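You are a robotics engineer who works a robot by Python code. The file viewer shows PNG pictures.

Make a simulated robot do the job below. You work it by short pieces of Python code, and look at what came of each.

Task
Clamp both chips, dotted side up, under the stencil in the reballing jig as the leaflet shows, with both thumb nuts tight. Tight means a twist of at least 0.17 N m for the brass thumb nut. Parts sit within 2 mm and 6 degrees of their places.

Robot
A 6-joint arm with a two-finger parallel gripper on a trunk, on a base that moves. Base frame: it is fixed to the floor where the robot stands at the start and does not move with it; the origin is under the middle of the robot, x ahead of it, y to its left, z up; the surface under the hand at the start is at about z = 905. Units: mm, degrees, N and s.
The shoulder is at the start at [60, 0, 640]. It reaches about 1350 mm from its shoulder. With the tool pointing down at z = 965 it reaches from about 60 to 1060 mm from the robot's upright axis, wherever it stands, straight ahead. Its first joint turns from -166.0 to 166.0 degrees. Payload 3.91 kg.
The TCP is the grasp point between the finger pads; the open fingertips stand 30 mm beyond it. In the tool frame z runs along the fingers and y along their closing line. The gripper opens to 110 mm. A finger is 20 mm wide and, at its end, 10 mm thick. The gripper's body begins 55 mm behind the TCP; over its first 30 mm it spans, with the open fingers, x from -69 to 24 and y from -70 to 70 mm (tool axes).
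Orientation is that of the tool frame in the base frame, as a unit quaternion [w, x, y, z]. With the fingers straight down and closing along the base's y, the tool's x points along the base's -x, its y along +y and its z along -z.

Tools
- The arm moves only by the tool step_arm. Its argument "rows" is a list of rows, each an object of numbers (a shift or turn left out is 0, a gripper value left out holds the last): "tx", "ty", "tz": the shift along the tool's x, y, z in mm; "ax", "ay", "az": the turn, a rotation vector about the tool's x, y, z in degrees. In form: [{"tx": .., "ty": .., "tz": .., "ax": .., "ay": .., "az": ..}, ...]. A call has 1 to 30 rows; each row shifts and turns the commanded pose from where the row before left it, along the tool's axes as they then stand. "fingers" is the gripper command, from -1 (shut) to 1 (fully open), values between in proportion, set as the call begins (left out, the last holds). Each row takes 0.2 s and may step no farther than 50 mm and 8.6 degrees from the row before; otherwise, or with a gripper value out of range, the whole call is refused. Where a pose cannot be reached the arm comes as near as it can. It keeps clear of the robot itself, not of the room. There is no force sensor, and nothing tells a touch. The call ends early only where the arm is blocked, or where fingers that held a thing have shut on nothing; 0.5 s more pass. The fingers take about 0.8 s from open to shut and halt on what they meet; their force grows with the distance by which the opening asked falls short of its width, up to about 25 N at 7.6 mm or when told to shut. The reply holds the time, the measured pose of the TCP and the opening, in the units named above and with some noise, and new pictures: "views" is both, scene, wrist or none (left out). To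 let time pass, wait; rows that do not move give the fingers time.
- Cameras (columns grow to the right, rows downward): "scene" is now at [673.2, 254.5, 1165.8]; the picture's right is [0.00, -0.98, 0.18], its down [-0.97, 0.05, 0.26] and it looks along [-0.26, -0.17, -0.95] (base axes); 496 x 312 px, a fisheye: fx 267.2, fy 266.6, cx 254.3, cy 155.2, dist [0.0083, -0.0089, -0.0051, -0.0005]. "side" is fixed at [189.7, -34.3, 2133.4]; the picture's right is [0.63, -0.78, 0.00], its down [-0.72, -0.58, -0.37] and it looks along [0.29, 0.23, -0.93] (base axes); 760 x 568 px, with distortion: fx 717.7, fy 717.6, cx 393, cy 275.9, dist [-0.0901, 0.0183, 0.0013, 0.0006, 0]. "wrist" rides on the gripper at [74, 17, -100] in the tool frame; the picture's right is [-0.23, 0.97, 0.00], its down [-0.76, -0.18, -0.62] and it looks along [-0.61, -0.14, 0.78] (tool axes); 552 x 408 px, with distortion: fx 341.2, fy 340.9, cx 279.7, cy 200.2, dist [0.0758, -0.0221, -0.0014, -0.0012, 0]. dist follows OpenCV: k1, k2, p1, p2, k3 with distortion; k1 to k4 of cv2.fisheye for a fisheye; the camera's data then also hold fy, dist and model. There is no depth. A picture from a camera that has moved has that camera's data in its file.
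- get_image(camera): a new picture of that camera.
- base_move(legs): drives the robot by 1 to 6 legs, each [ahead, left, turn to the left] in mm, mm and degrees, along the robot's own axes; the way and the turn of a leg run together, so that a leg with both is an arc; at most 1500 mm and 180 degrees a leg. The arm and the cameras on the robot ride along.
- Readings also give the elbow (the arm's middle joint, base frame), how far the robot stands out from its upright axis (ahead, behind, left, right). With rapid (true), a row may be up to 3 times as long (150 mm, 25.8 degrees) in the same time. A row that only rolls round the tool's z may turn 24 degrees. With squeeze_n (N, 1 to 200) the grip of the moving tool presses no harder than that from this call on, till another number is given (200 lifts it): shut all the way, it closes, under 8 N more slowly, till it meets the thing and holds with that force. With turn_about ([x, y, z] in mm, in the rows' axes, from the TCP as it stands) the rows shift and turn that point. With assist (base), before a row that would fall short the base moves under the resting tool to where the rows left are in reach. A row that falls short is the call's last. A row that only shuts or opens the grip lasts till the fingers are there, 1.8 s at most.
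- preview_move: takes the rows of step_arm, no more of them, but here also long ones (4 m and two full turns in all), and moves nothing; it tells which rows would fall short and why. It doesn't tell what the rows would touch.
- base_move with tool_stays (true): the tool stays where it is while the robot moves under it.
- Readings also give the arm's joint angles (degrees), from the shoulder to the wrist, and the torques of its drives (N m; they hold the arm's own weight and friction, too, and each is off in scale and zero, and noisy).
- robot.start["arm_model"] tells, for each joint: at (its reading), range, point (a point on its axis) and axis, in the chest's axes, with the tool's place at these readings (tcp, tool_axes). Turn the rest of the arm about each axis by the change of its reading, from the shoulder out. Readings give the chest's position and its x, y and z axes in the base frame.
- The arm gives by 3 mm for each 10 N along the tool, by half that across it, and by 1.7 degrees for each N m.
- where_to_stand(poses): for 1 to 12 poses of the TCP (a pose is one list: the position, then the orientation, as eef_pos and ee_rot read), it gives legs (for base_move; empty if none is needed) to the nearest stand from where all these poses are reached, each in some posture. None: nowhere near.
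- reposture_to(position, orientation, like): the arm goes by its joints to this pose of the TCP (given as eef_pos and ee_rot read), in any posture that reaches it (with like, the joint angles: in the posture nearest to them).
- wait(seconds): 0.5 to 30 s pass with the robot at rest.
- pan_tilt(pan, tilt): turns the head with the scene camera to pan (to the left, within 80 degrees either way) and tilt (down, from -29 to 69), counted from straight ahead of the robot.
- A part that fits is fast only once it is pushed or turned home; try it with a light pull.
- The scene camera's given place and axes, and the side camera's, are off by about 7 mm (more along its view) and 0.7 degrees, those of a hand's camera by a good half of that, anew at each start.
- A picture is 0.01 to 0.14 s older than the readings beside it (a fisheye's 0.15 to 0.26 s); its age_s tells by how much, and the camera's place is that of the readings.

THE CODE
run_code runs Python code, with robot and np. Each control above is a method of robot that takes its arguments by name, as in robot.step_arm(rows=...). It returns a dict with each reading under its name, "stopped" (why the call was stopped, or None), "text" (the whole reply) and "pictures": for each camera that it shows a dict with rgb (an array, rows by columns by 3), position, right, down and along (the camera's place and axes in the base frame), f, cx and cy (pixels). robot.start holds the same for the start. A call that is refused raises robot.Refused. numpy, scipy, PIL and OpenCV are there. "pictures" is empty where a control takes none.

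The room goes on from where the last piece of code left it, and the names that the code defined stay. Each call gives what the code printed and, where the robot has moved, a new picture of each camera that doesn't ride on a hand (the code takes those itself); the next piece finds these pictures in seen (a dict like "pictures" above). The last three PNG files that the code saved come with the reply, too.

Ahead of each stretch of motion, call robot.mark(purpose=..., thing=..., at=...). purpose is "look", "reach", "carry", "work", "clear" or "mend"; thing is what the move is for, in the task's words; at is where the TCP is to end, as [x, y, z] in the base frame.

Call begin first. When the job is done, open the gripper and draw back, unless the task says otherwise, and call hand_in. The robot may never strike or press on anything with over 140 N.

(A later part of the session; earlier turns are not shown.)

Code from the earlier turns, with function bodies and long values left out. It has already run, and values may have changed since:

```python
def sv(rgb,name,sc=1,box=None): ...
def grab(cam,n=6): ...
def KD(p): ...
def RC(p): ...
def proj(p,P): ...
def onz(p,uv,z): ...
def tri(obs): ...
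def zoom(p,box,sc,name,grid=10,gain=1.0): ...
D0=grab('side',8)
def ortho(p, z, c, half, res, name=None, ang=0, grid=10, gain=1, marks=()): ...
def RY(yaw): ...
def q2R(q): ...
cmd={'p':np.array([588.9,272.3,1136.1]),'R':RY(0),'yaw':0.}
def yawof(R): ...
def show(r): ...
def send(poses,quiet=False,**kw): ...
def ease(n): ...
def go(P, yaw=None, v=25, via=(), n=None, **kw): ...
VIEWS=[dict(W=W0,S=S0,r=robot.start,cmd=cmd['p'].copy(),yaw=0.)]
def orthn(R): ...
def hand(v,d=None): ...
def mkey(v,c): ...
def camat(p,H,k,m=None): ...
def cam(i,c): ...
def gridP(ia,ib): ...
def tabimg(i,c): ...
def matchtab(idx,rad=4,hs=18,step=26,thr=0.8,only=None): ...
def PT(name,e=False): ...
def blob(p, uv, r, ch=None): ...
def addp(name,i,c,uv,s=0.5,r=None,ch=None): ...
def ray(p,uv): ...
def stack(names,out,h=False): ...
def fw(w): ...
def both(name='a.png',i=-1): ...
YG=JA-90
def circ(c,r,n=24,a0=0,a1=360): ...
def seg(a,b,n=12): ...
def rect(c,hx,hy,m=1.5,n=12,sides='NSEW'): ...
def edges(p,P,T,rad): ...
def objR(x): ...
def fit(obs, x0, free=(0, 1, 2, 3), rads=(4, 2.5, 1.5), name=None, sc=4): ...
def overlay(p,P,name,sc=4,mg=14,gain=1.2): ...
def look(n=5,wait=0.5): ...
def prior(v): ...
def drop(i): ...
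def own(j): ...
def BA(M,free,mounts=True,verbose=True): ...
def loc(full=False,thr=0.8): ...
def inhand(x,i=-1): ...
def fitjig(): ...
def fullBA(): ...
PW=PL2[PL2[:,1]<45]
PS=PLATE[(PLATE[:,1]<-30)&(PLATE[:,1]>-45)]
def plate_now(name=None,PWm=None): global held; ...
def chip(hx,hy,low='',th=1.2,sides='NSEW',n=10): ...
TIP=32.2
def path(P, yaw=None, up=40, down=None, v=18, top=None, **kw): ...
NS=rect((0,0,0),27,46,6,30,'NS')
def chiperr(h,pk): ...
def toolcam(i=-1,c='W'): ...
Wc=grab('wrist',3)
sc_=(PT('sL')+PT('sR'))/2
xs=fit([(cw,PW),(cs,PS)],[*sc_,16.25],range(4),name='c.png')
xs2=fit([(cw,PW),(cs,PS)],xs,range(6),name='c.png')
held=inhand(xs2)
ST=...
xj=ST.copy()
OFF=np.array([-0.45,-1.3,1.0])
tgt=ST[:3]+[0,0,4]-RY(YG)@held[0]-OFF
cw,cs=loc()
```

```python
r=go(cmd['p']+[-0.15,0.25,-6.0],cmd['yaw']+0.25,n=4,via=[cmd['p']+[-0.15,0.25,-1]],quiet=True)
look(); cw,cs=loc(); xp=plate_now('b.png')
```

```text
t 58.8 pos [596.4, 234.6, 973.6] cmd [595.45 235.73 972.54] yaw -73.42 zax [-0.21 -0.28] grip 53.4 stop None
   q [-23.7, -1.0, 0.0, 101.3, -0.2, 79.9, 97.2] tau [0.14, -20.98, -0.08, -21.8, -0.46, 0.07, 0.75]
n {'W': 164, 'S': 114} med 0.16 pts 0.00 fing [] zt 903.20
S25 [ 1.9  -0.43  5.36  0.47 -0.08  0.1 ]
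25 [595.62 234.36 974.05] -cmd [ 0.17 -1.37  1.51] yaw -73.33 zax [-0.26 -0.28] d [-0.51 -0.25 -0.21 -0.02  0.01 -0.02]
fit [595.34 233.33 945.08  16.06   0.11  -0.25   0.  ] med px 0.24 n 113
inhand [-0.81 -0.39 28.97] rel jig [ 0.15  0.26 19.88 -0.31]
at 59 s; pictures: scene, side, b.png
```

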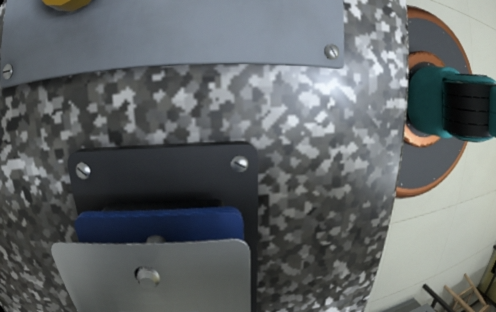

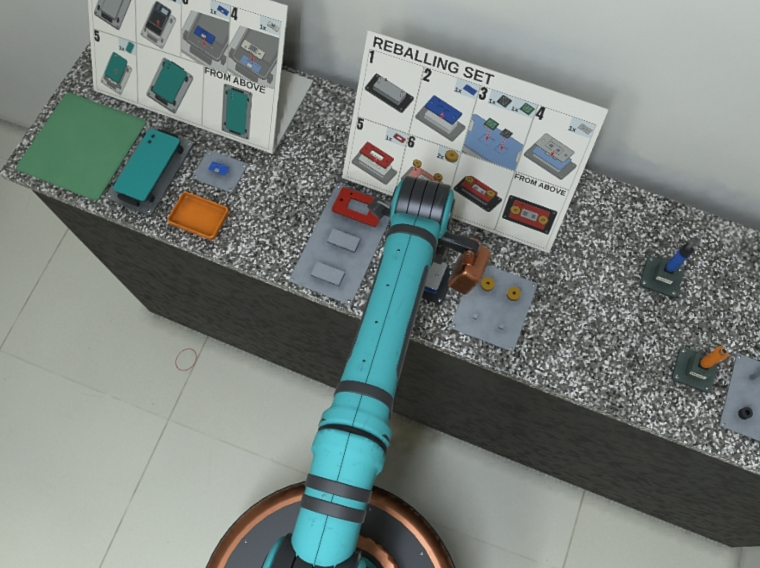

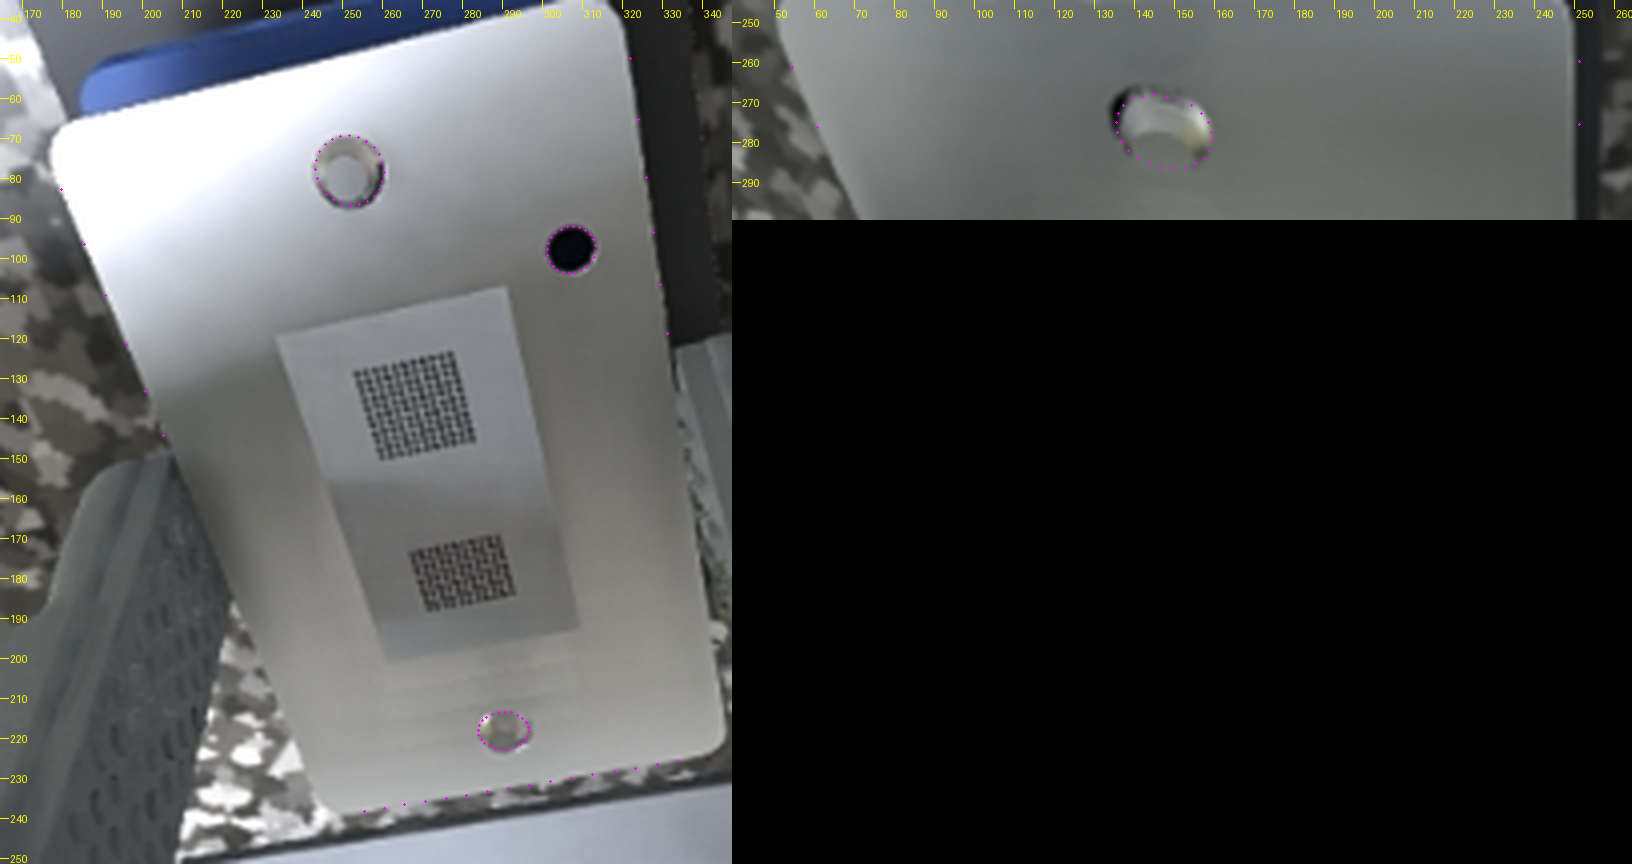

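```python
r=go(cmd['p']+[-0.05,-0.05,-11.9],n=5,quiet=True)
look(); cw,cs=loc(); xp=plate_now('b.png'); print('tip',hand(VIEWS[-1])[0][2]-TIP)
```

```text
t 60.5 pos [595.8, 234.0, 962.8] cmd [595.4  235.68 960.64] yaw -73.42 zax [-0.16 -0.02] grip 53.4 stop None
   q [-23.7, -1.0, 0.0, 102.5, -0.1, 78.4, 97.1] tau [1.39, -19.75, -0.02, -21.03, -0.86, 0.61, 0.75]
n {'W': 155, 'S': 91} med 0.23 pts 0.00 fing [] zt 903.20
S26 [ 1.86 -0.19  4.79  0.65 -0.09  0.06]
26 [595.55 234.28 962.94] -cmd [ 0.15 -1.4   2.3 ] yaw -73.37 zax [-0.11 -0.13] d [-0.05  0.36  0.35 -0.07  0.06 -0.01]
fit [595.41 233.39 934.06  16.34  -0.5   -0.06   0.  ] med px 0.27 n 108
inhand [-0.76 -0.32 28.89] rel jig [ 0.21  0.31  8.86 -0.02]
tip 930.7423013736902
at 60 s; pictures: scene, side, b.png
```

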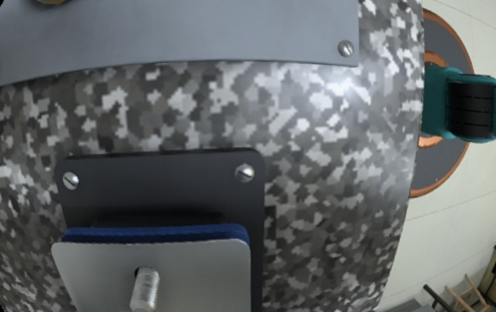

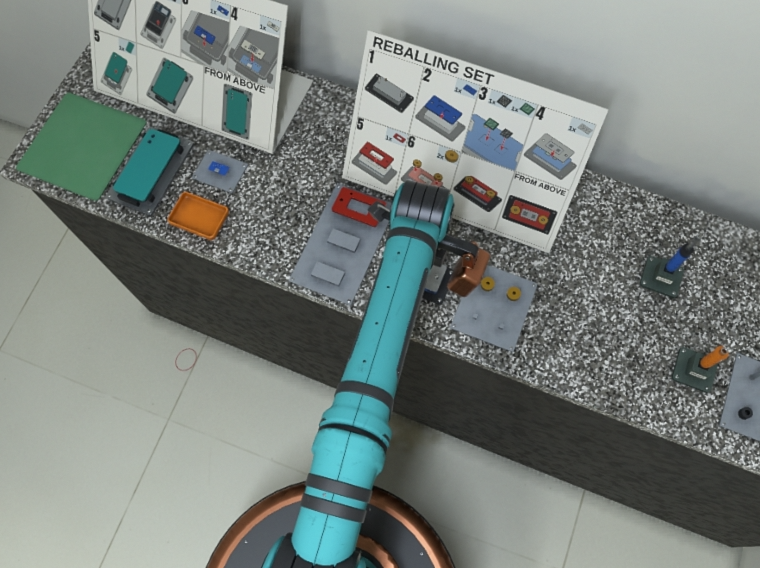

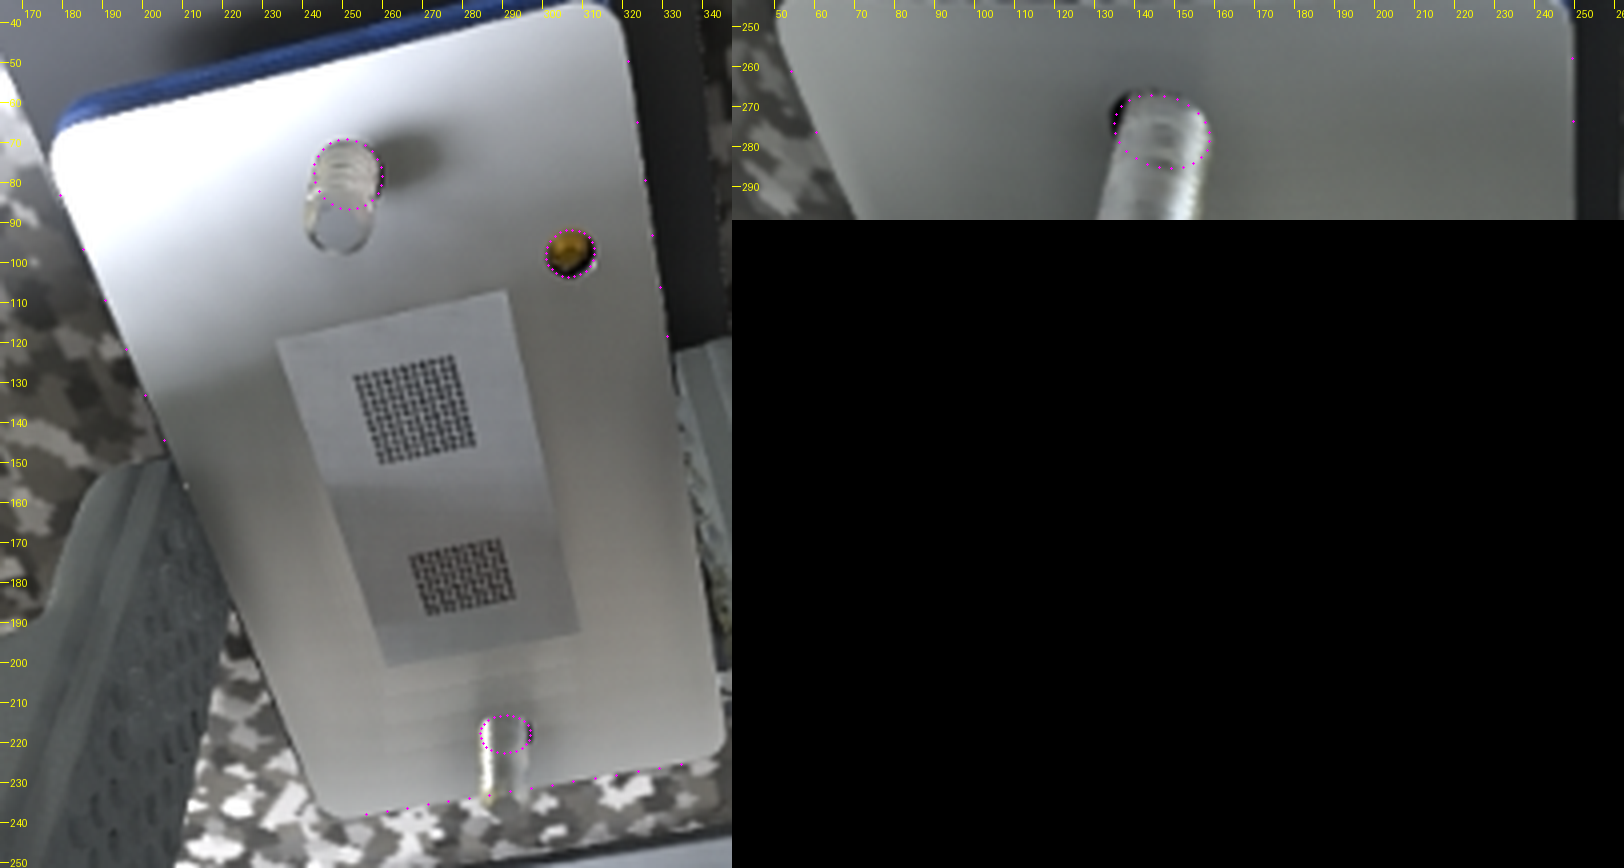

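```python
robot.mark(purpose='clear',thing='stencil',at=[float(a) for a in cmd['p']+[0,0,25]])
r=send([(cmd['p'],cmd['R'])],fingers=fw(62),quiet=True)
look(); cw,cs=loc(); both()
ENDS=rect((0,0,0),27,46,6,12,'EW')
x=fit([(cw,np.vstack([NS[NS[:,1]>12],ENDS])),(cs,np.vstack([NS[NS[:,1]<-25],ENDS[ENDS[:,1]<0]]))],[595.2,233.1,929.8,16.3],range(6),rads=(2.5,1.5),name='b.png')
# leaflet plane
DS=dict(D0)
obs=[('sR',(361.2,245.8)),('sL',(325.5,232.5)),('rR',(376.2,211.8)),('rL',(341,199.3)),('n1',(487.4,282.5)),('n2',(513.7,292.5))]
du=np.mean([np.array(uv)-proj(D0,PT(k)) for k,uv in obs],0); DS['cx']+=du[0]; DS['cy']+=du[1]; print(du)
RJ=objR(xj)
for a,b in[((161.5,227),(548,252)),((509,70),(342,178)),((187.6,270.3),(542.4,219.2)),((223.7,255.5),(515,209.3)),((396,209),(416.7,162.3)),((348.5,215),(437.7,175.7))]:
    X,e=tri([(cam(0,'W'),a),(DS,b)]); print((X-[xj[0],xj[1],0])@RJ,e)
rc=(PT('rL')+PT('rR'))/2; print(rc,(rc-[xj[0],xj[1],0])@RJ)
```

```text
t 61.7 pos [594.4, 234.1, 963.3] cmd [595.4  235.68 960.64] yaw -73.42 zax [-0.16 -0.02] grip 62.6 stop None
   q [-23.7, -1.1, 0.0, 102.6, -0.1, 78.4, 97.2] tau [-0.29, -20.75, -0.32, -21.28, -0.28, 0.28, 0.72]
n {'W': 151, 'S': 92} med 0.24 pts 0.00 fing [] zt 903.20
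S27 [ 1.88 -0.41  5.38  0.47 -0.08  0.1 ]
27 [595.   233.73 962.83] -cmd [-0.4  -1.95  2.19] yaw -73.37 zax [-0.02 -0.1 ] d [ 0.21  0.12 -0.07 -0.02 -0.04 -0.01]
fit [595.54 233.14 929.8   16.54   0.25   0.09   0.  ] med px 0.18 n 66
[-1.7  -0.59]
[ 135.22 -209.8   903.47] [array([1.6, 2.3]), array([-0.5,  1.9])]
[123.58 203.02 928.14] [array([ 0.7, -1.1]), array([ 0.4, -0.2])]
[ 166.39 -177.02  964.76] [array([0.4, 0.5]), array([-0. ,  0.4])]
[ 166.47 -124.42  964.51] [array([0.3, 0.3]), array([-0. ,  0.3])]
[177.84  73.3  984.11] [array([0.9, 0.2]), array([0.2, 0.4])]
[171.36  28.93 974.62] [array([0.8, 0.4]), array([0.2, 0.5])]
[633.16 402.79 922.26] [ 84.24 152.15 922.26]
at 62 s; pictures: scene, side, a.png, b.png
```

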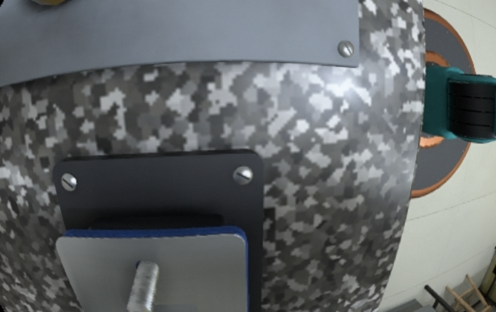

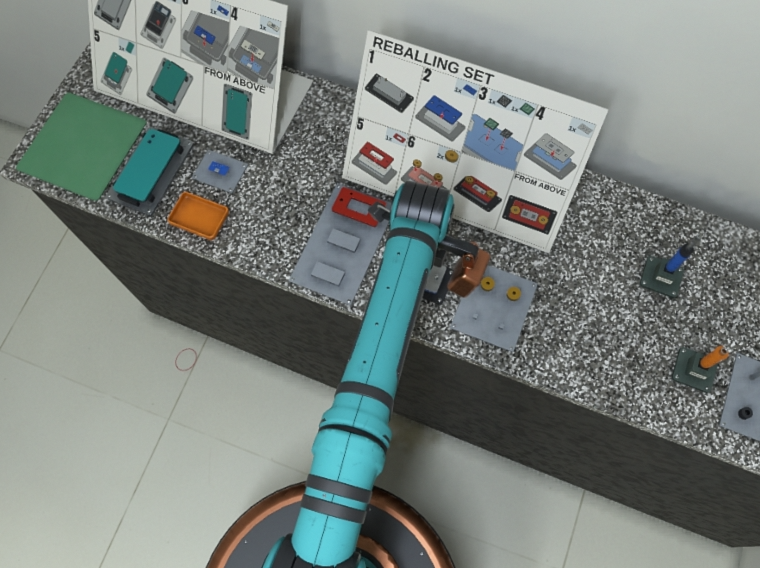

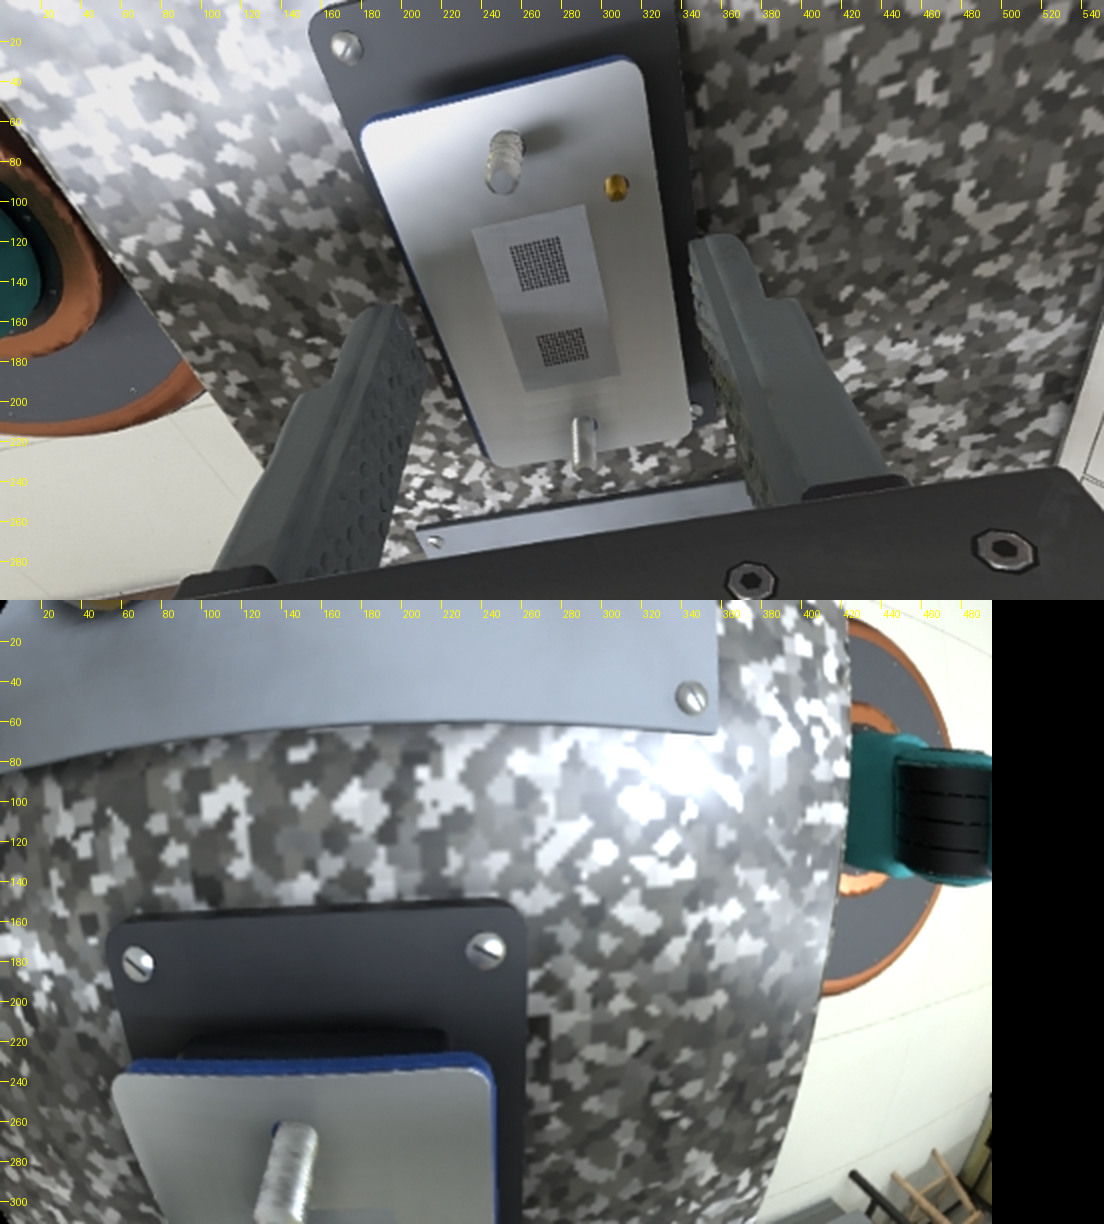

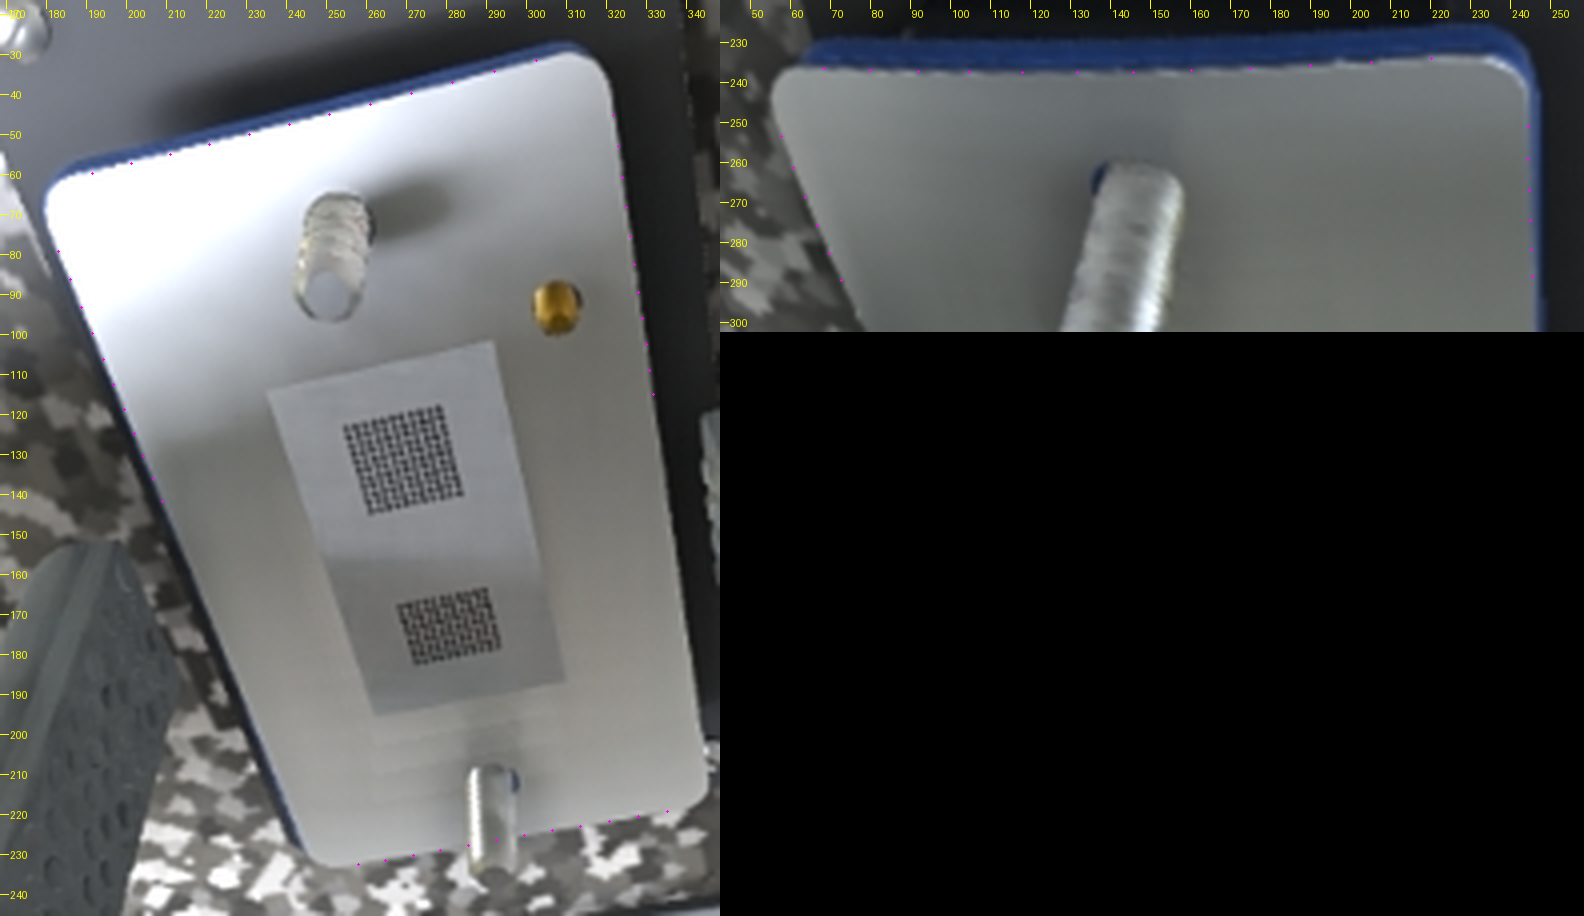

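```python
OFF=np.array([0.0,-1.1,0.8])
tgt=rc-RY(YG)@[-1.1,-.35,TIP+6]-OFF
robot.mark(purpose='reach',thing='red clamp frame',at=[float(a) for a in tgt-[0,0,11]])
r=path(tgt,YG,top=996,v=20,quiet=True)
look(); cw,cs=loc(); both()
xr=fit([(cw,PW),(cs,PS)],[*rc,16.25],range(4),name='c.png'); print(inhand(xr)[0])
fit([(cs,rect((0,0,0),27,46,6,16,'E'))],xr-[0,0,6,0,0,0,0],[2],rads=(2,1.5));
```

```text
t 64.7 pos [632.9, 403.9, 960.0] cmd [633.19 405.05 959.66] yaw -73.42 zax [-0.16 -0.02] grip 62.6 stop None
   q [-35.2, 10.2, 0.0, 89.6, -0.1, 80.2, 108.7] tau [-0.53, -32.4, 0.64, -21.17, -0.25, 0.24, 0.81]
n {'W': 34, 'S': 40} med 0.29 pts 0.00 fing [] zt 903.20
S28 [ 1.98 -0.51  5.27  0.44 -0.07  0.15]
28 [633.8  403.68 960.27] -cmd [ 0.61 -1.37  0.61] yaw -73.35 zax [-0.03 -0.1 ] d [ 0.28 -0.13  0.14  0.01 -0.08 -0.  ]
fit [633.41 402.92 922.09  16.13   0.     0.     0.  ] med px 0.19 n 128
[-0.56 -0.55 38.18]
fit [633.41 402.92 916.04  16.13   0.     0.     0.  ] med px 0.10 n 16
at 65 s; pictures: scene, side, a.png, c.png
```

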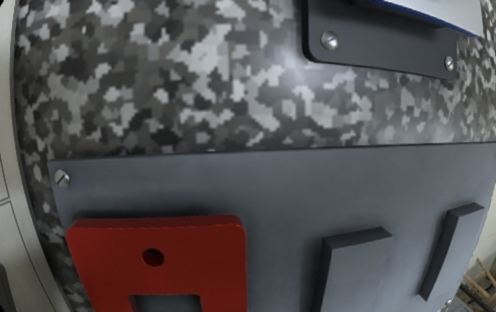

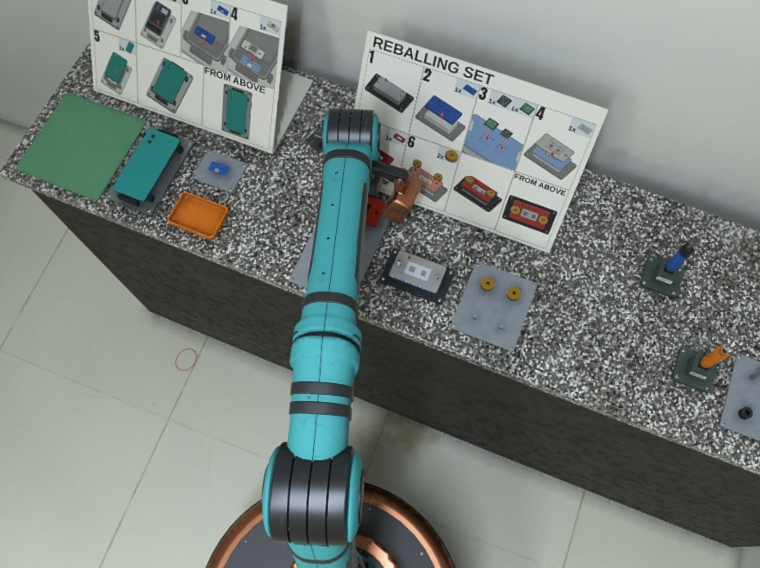

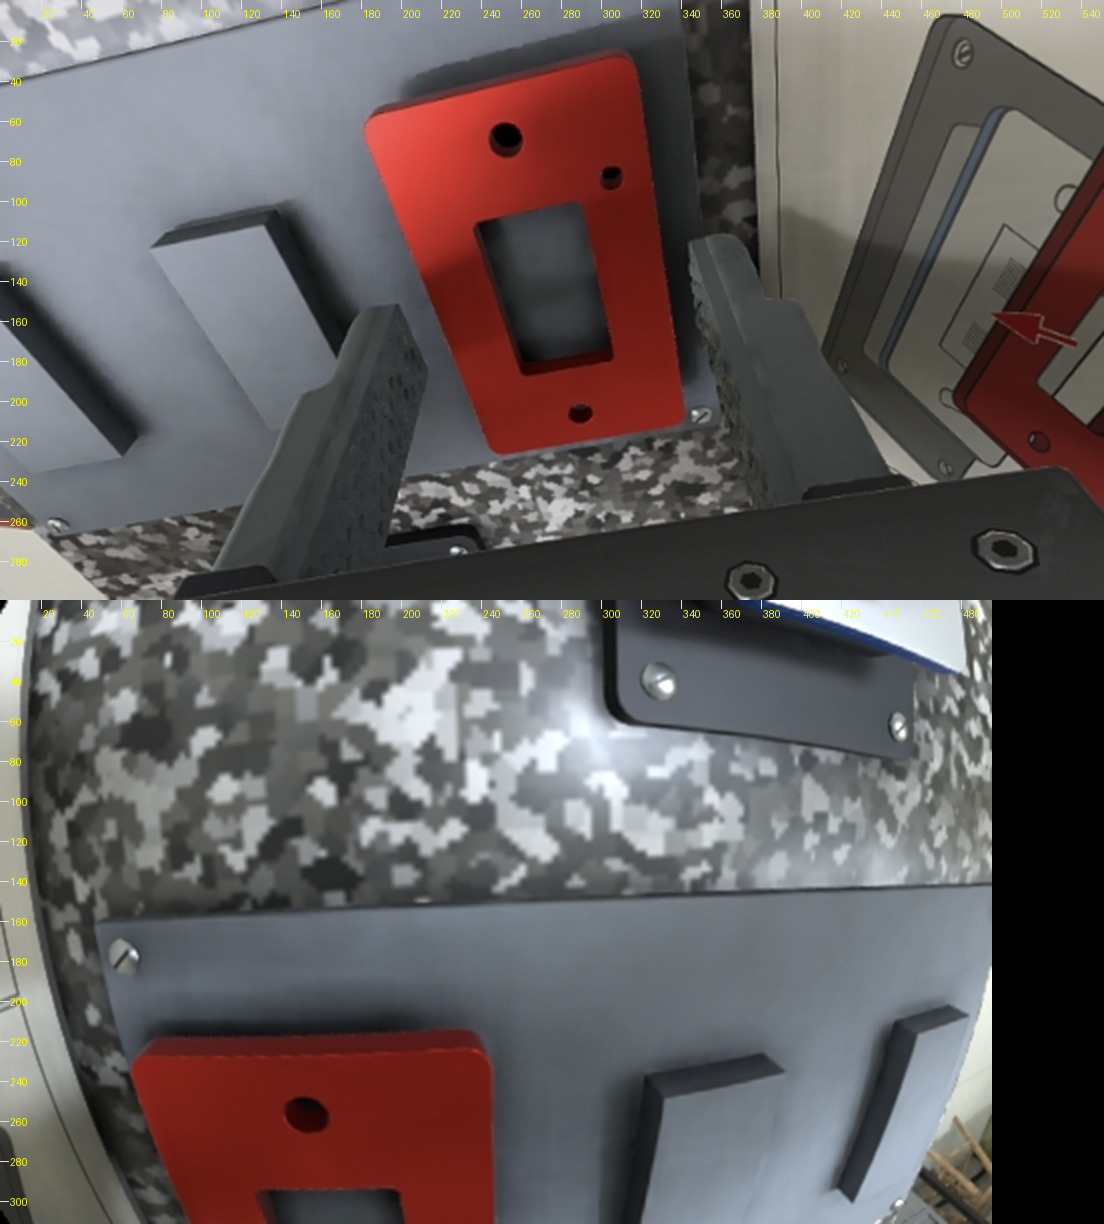

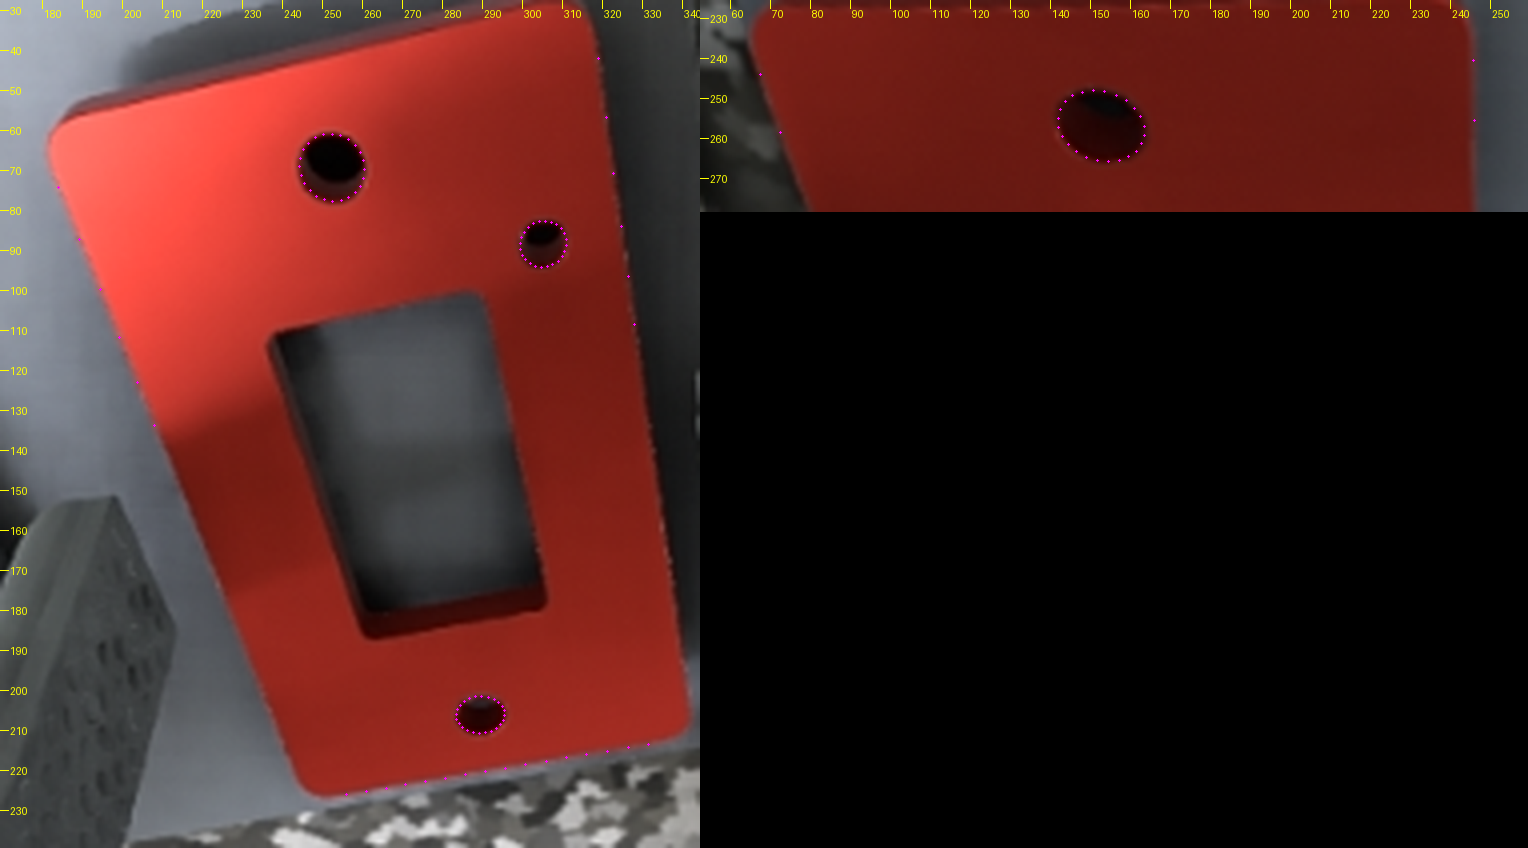

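```python
r=go(cmd['p']+cmd['R']@[0.3,-0.1,10.4],n=3,quiet=True)
r=send([(cmd['p'],cmd['R'])],fingers=-1,squeeze_n=15,quiet=True)
look(); cw,cs=loc()
xr2=fit([(cw,PW),(cs,PS)],xr,range(6),name='c.png'); held=inhand(xr2); print(held[0])
```

```text
t 66.9 pos [633.1, 404.4, 949.9] cmd [633.01 405.31 949.26] yaw -73.74 zax [ 0.05 -0.32] grip 53.4 stop None
   q [-35.3, 10.3, 0.0, 90.4, -0.2, 79.3, 109.1] tau [-0.61, -31.15, 0.41, -19.85, -0.15, 0.28, 0.78]
n {'W': 13, 'S': 33} med 0.28 pts 0.00 fing [] zt 903.20
S29 [ 2.1  -0.43  5.28  0.47 -0.17  0.19]
29 [633.57 404.24 950.5 ] -cmd [ 0.56 -1.07  1.24] yaw -73.71 zax [-0.03 -0.25] d [ 0.18 -0.03  0.25 -0.06 -0.   -0.02]
fit [633.73 402.6  921.99  16.24  -0.49  -0.01   0.  ] med px 0.21 n 125
[-1.5  -0.26 28.52]
at 67 s; pictures: scene, side, c.png
```

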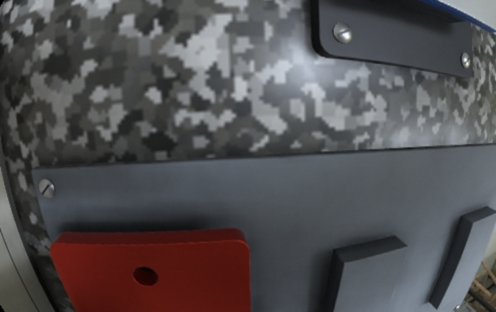

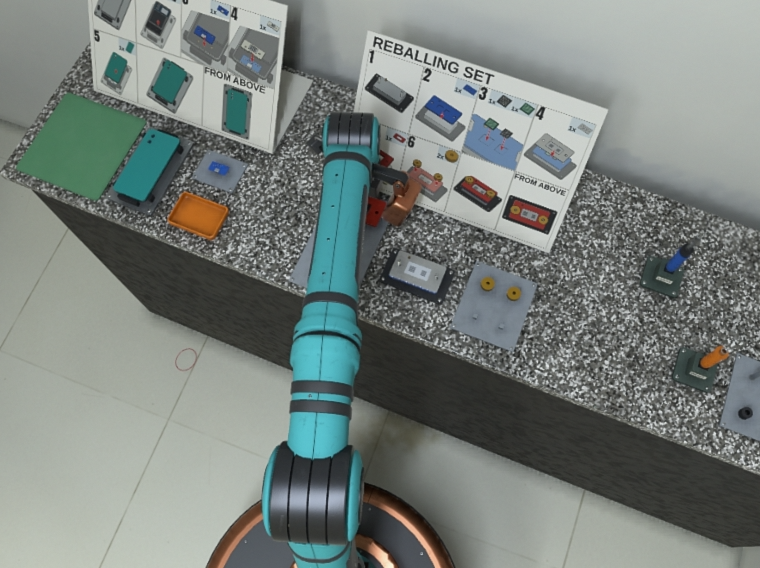

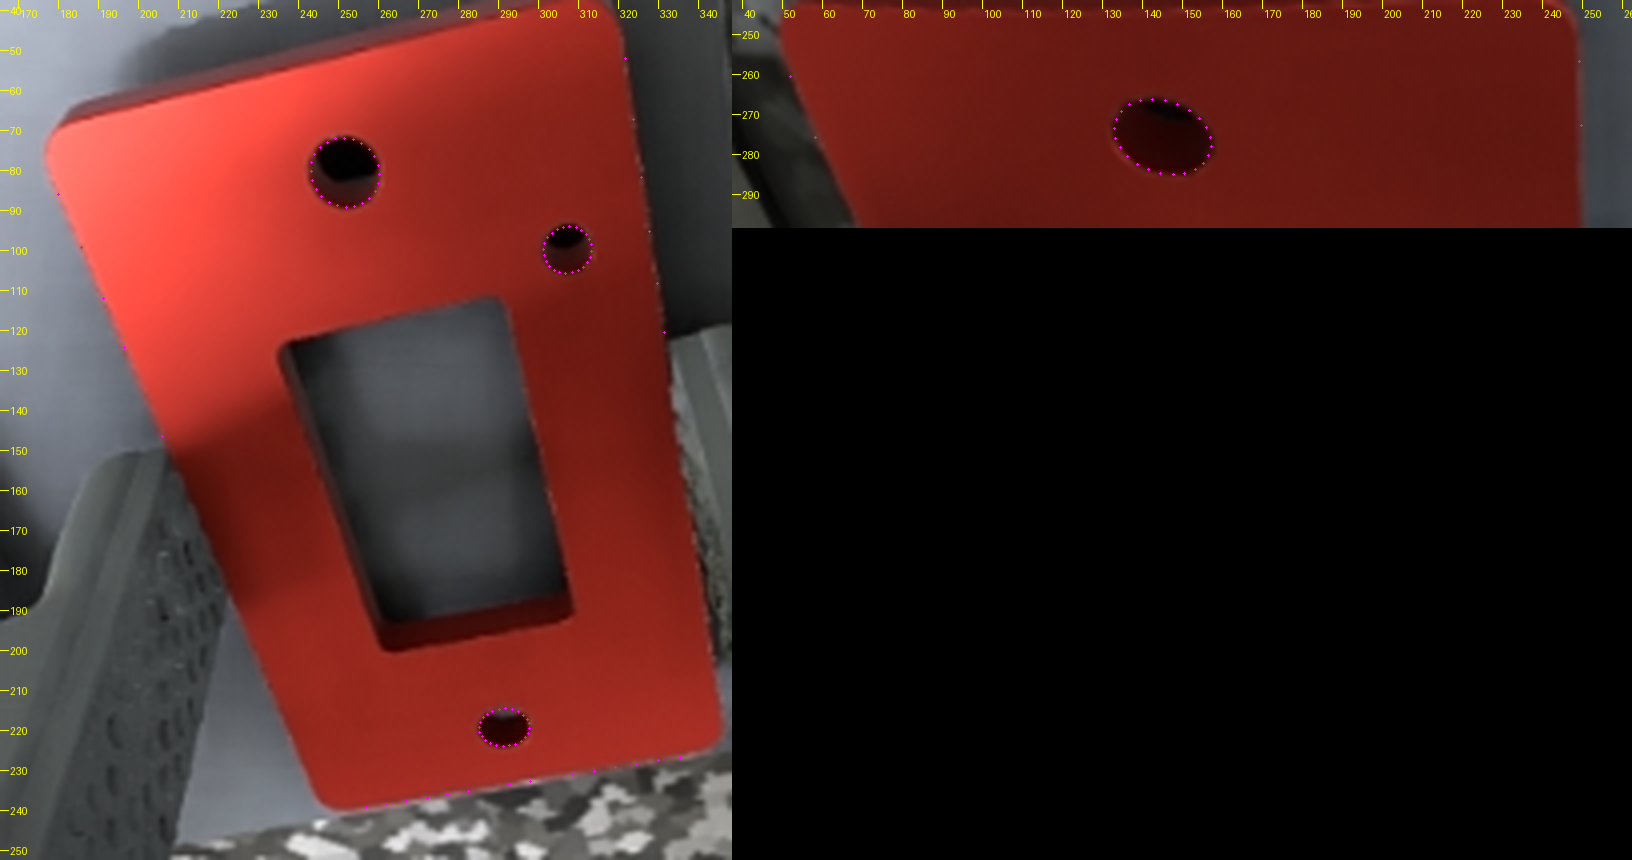

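```python
OFF=np.array([-0.3,-1.35,1.3])
tgt=ST[:3]+[0,0,6+3.5]-RY(YG)@held[0]-OFF
robot.mark(purpose='carry',thing='red clamp frame',at=[float(a) for a in tgt-[0,0,20]])
r=path(tgt,YG+0.15,v=16,top=1008,quiet=True)
look(); cw,cs=loc(); xp=plate_now('b.png')
```

```text
t 70.6 pos [595.9, 234.1, 983.2] cmd [595.33 235.94 982.94] yaw -73.74 zax [-0.11 -0.34] grip 53.4 stop None
   q [-23.8, -1.2, 0.0, 100.5, -0.2, 80.8, 97.6] tau [-0.01, -20.96, -0.48, -21.59, -0.21, 0.42, 0.7]
n {'W': 181, 'S': 137} med 0.21 pts 0.00 fing [] zt 903.20
S30 [ 1.91 -0.44  5.36  0.47 -0.08  0.1 ]
30 [595.38 234.46 983.9 ] -cmd [ 0.06 -1.48  0.95] yaw -73.75 zax [-0.11 -0.23] d [-0.32  0.22  0.04  0.03 -0.   -0.03]
fit [595.46 232.82 955.29  16.15  -0.1   -0.04   0.  ] med px 0.19 n 126
inhand [-1.51 -0.3  28.61] rel jig [ 0.27 -0.26 30.09 -0.21]
at 71 s; pictures: scene, side, b.png
```

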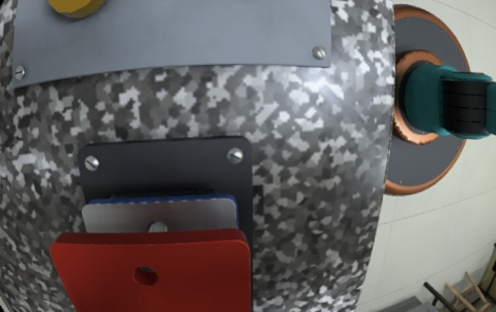

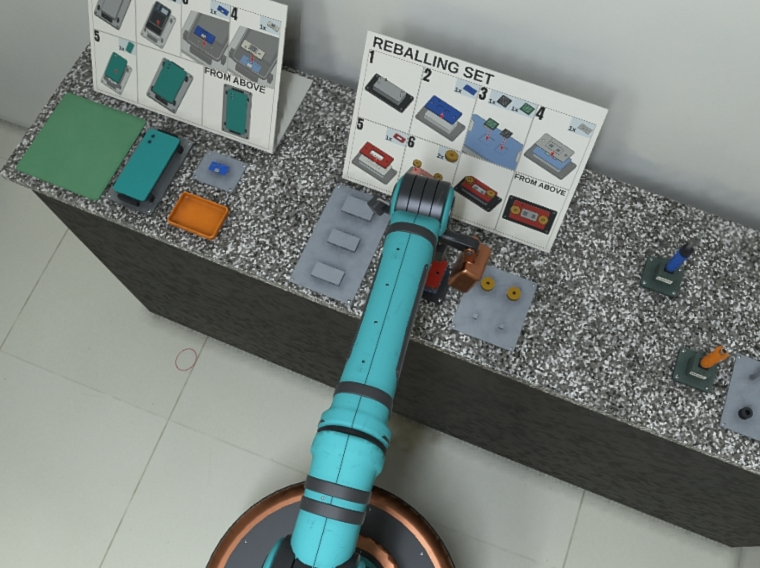

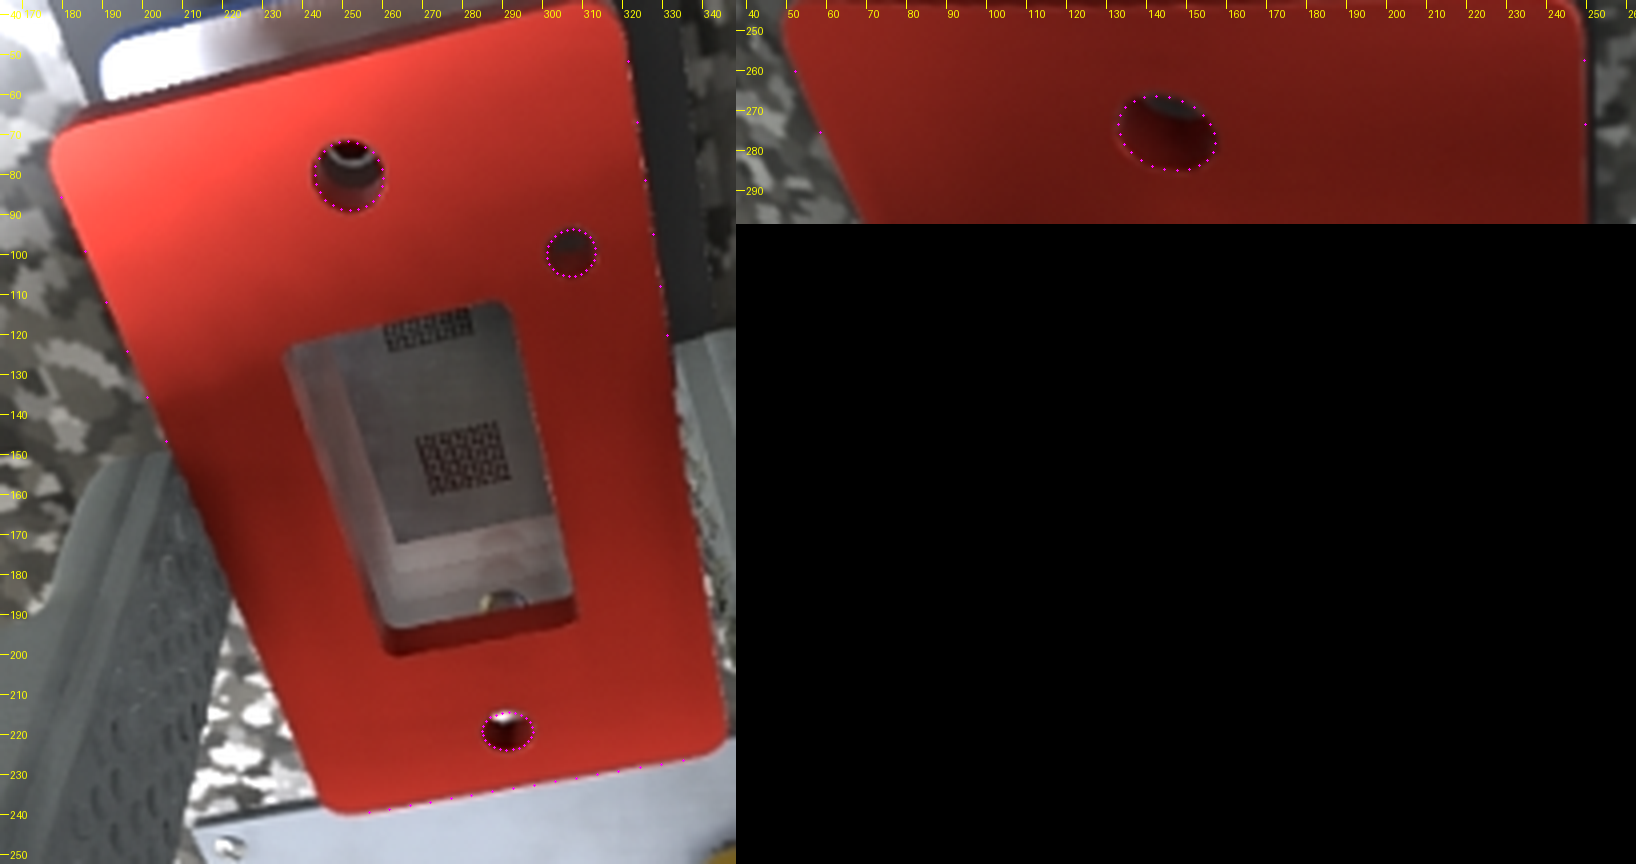

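```python
r=go(cmd['p']+[-0.2,0.15,-6.5],n=3,quiet=True)
look(); cw,cs=loc(); xp=plate_now('b.png')
if xp[2]<949.9 and abs(xp[4])<1 and abs(xp[5])<1 and abs(held[0][2]-28.6)<0.6:
    r=go(cmd['p']+np.r_[-0.4*(xp[:2]-xj[:2]),935.7-xp[2]-0.4],n=5,quiet=True)
    look(); cw,cs=loc(); xp=plate_now('b.png')
```

```text
t 72.1 pos [594.7, 235.6, 977.8] cmd [595.13 236.09 976.44] yaw -73.74 zax [-0.11 -0.34] grip 53.4 stop None
   q [-23.9, -1.2, 0.0, 101.1, -0.2, 80.1, 97.7] tau [-0.91, -20.71, -0.51, -21.3, -0.27, 0.33, 0.78]
n {'W': 172, 'S': 121} med 0.20 pts 0.00 fing [] zt 903.20
S31 [ 1.92 -0.42  5.36  0.47 -0.09  0.1 ]
31 [594.5  235.17 977.79] -cmd [-0.62 -0.92  1.34] yaw -73.75 zax [-0.12 -0.21] d [ 0.08  0.2   0.03  0.01 -0.02 -0.03]
fit [594.56 233.47 949.21  16.19  -0.15  -0.01   0.  ] med px 0.22 n 126
inhand [-1.56 -0.33 28.58] rel jig [-0.64  0.39 24.01 -0.17]
t 74.0 pos [595.2, 233.9, 962.8] cmd [595.38 235.94 962.53] yaw -73.74 zax [-0.11 -0.34] grip 53.4 stop None
   q [-23.8, -1.0, 0.0, 102.4, -0.2, 78.7, 97.7] tau [-0.78, -20.29, 0.03, -20.38, -0.35, 0.18, 0.79]
n {'W': 157, 'S': 92} med 0.23 pts 0.00 fing [] zt 903.20
S32 [ 1.9  -0.4   5.38  0.47 -0.08  0.1 ]
32 [594.9  234.85 964.23] -cmd [-0.48 -1.08  1.69] yaw -73.75 zax [-0.08 -0.2 ] d [-0.25  0.62  0.24  0.07 -0.   -0.04]
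fit [595.08 233.18 935.49  16.2   -0.2    0.08   0.  ] med px 0.23 n 114
inhand [-1.57 -0.23 28.74] rel jig [-0.12  0.1  10.29 -0.17]
at 74 s; pictures: scene, side, b.png
```

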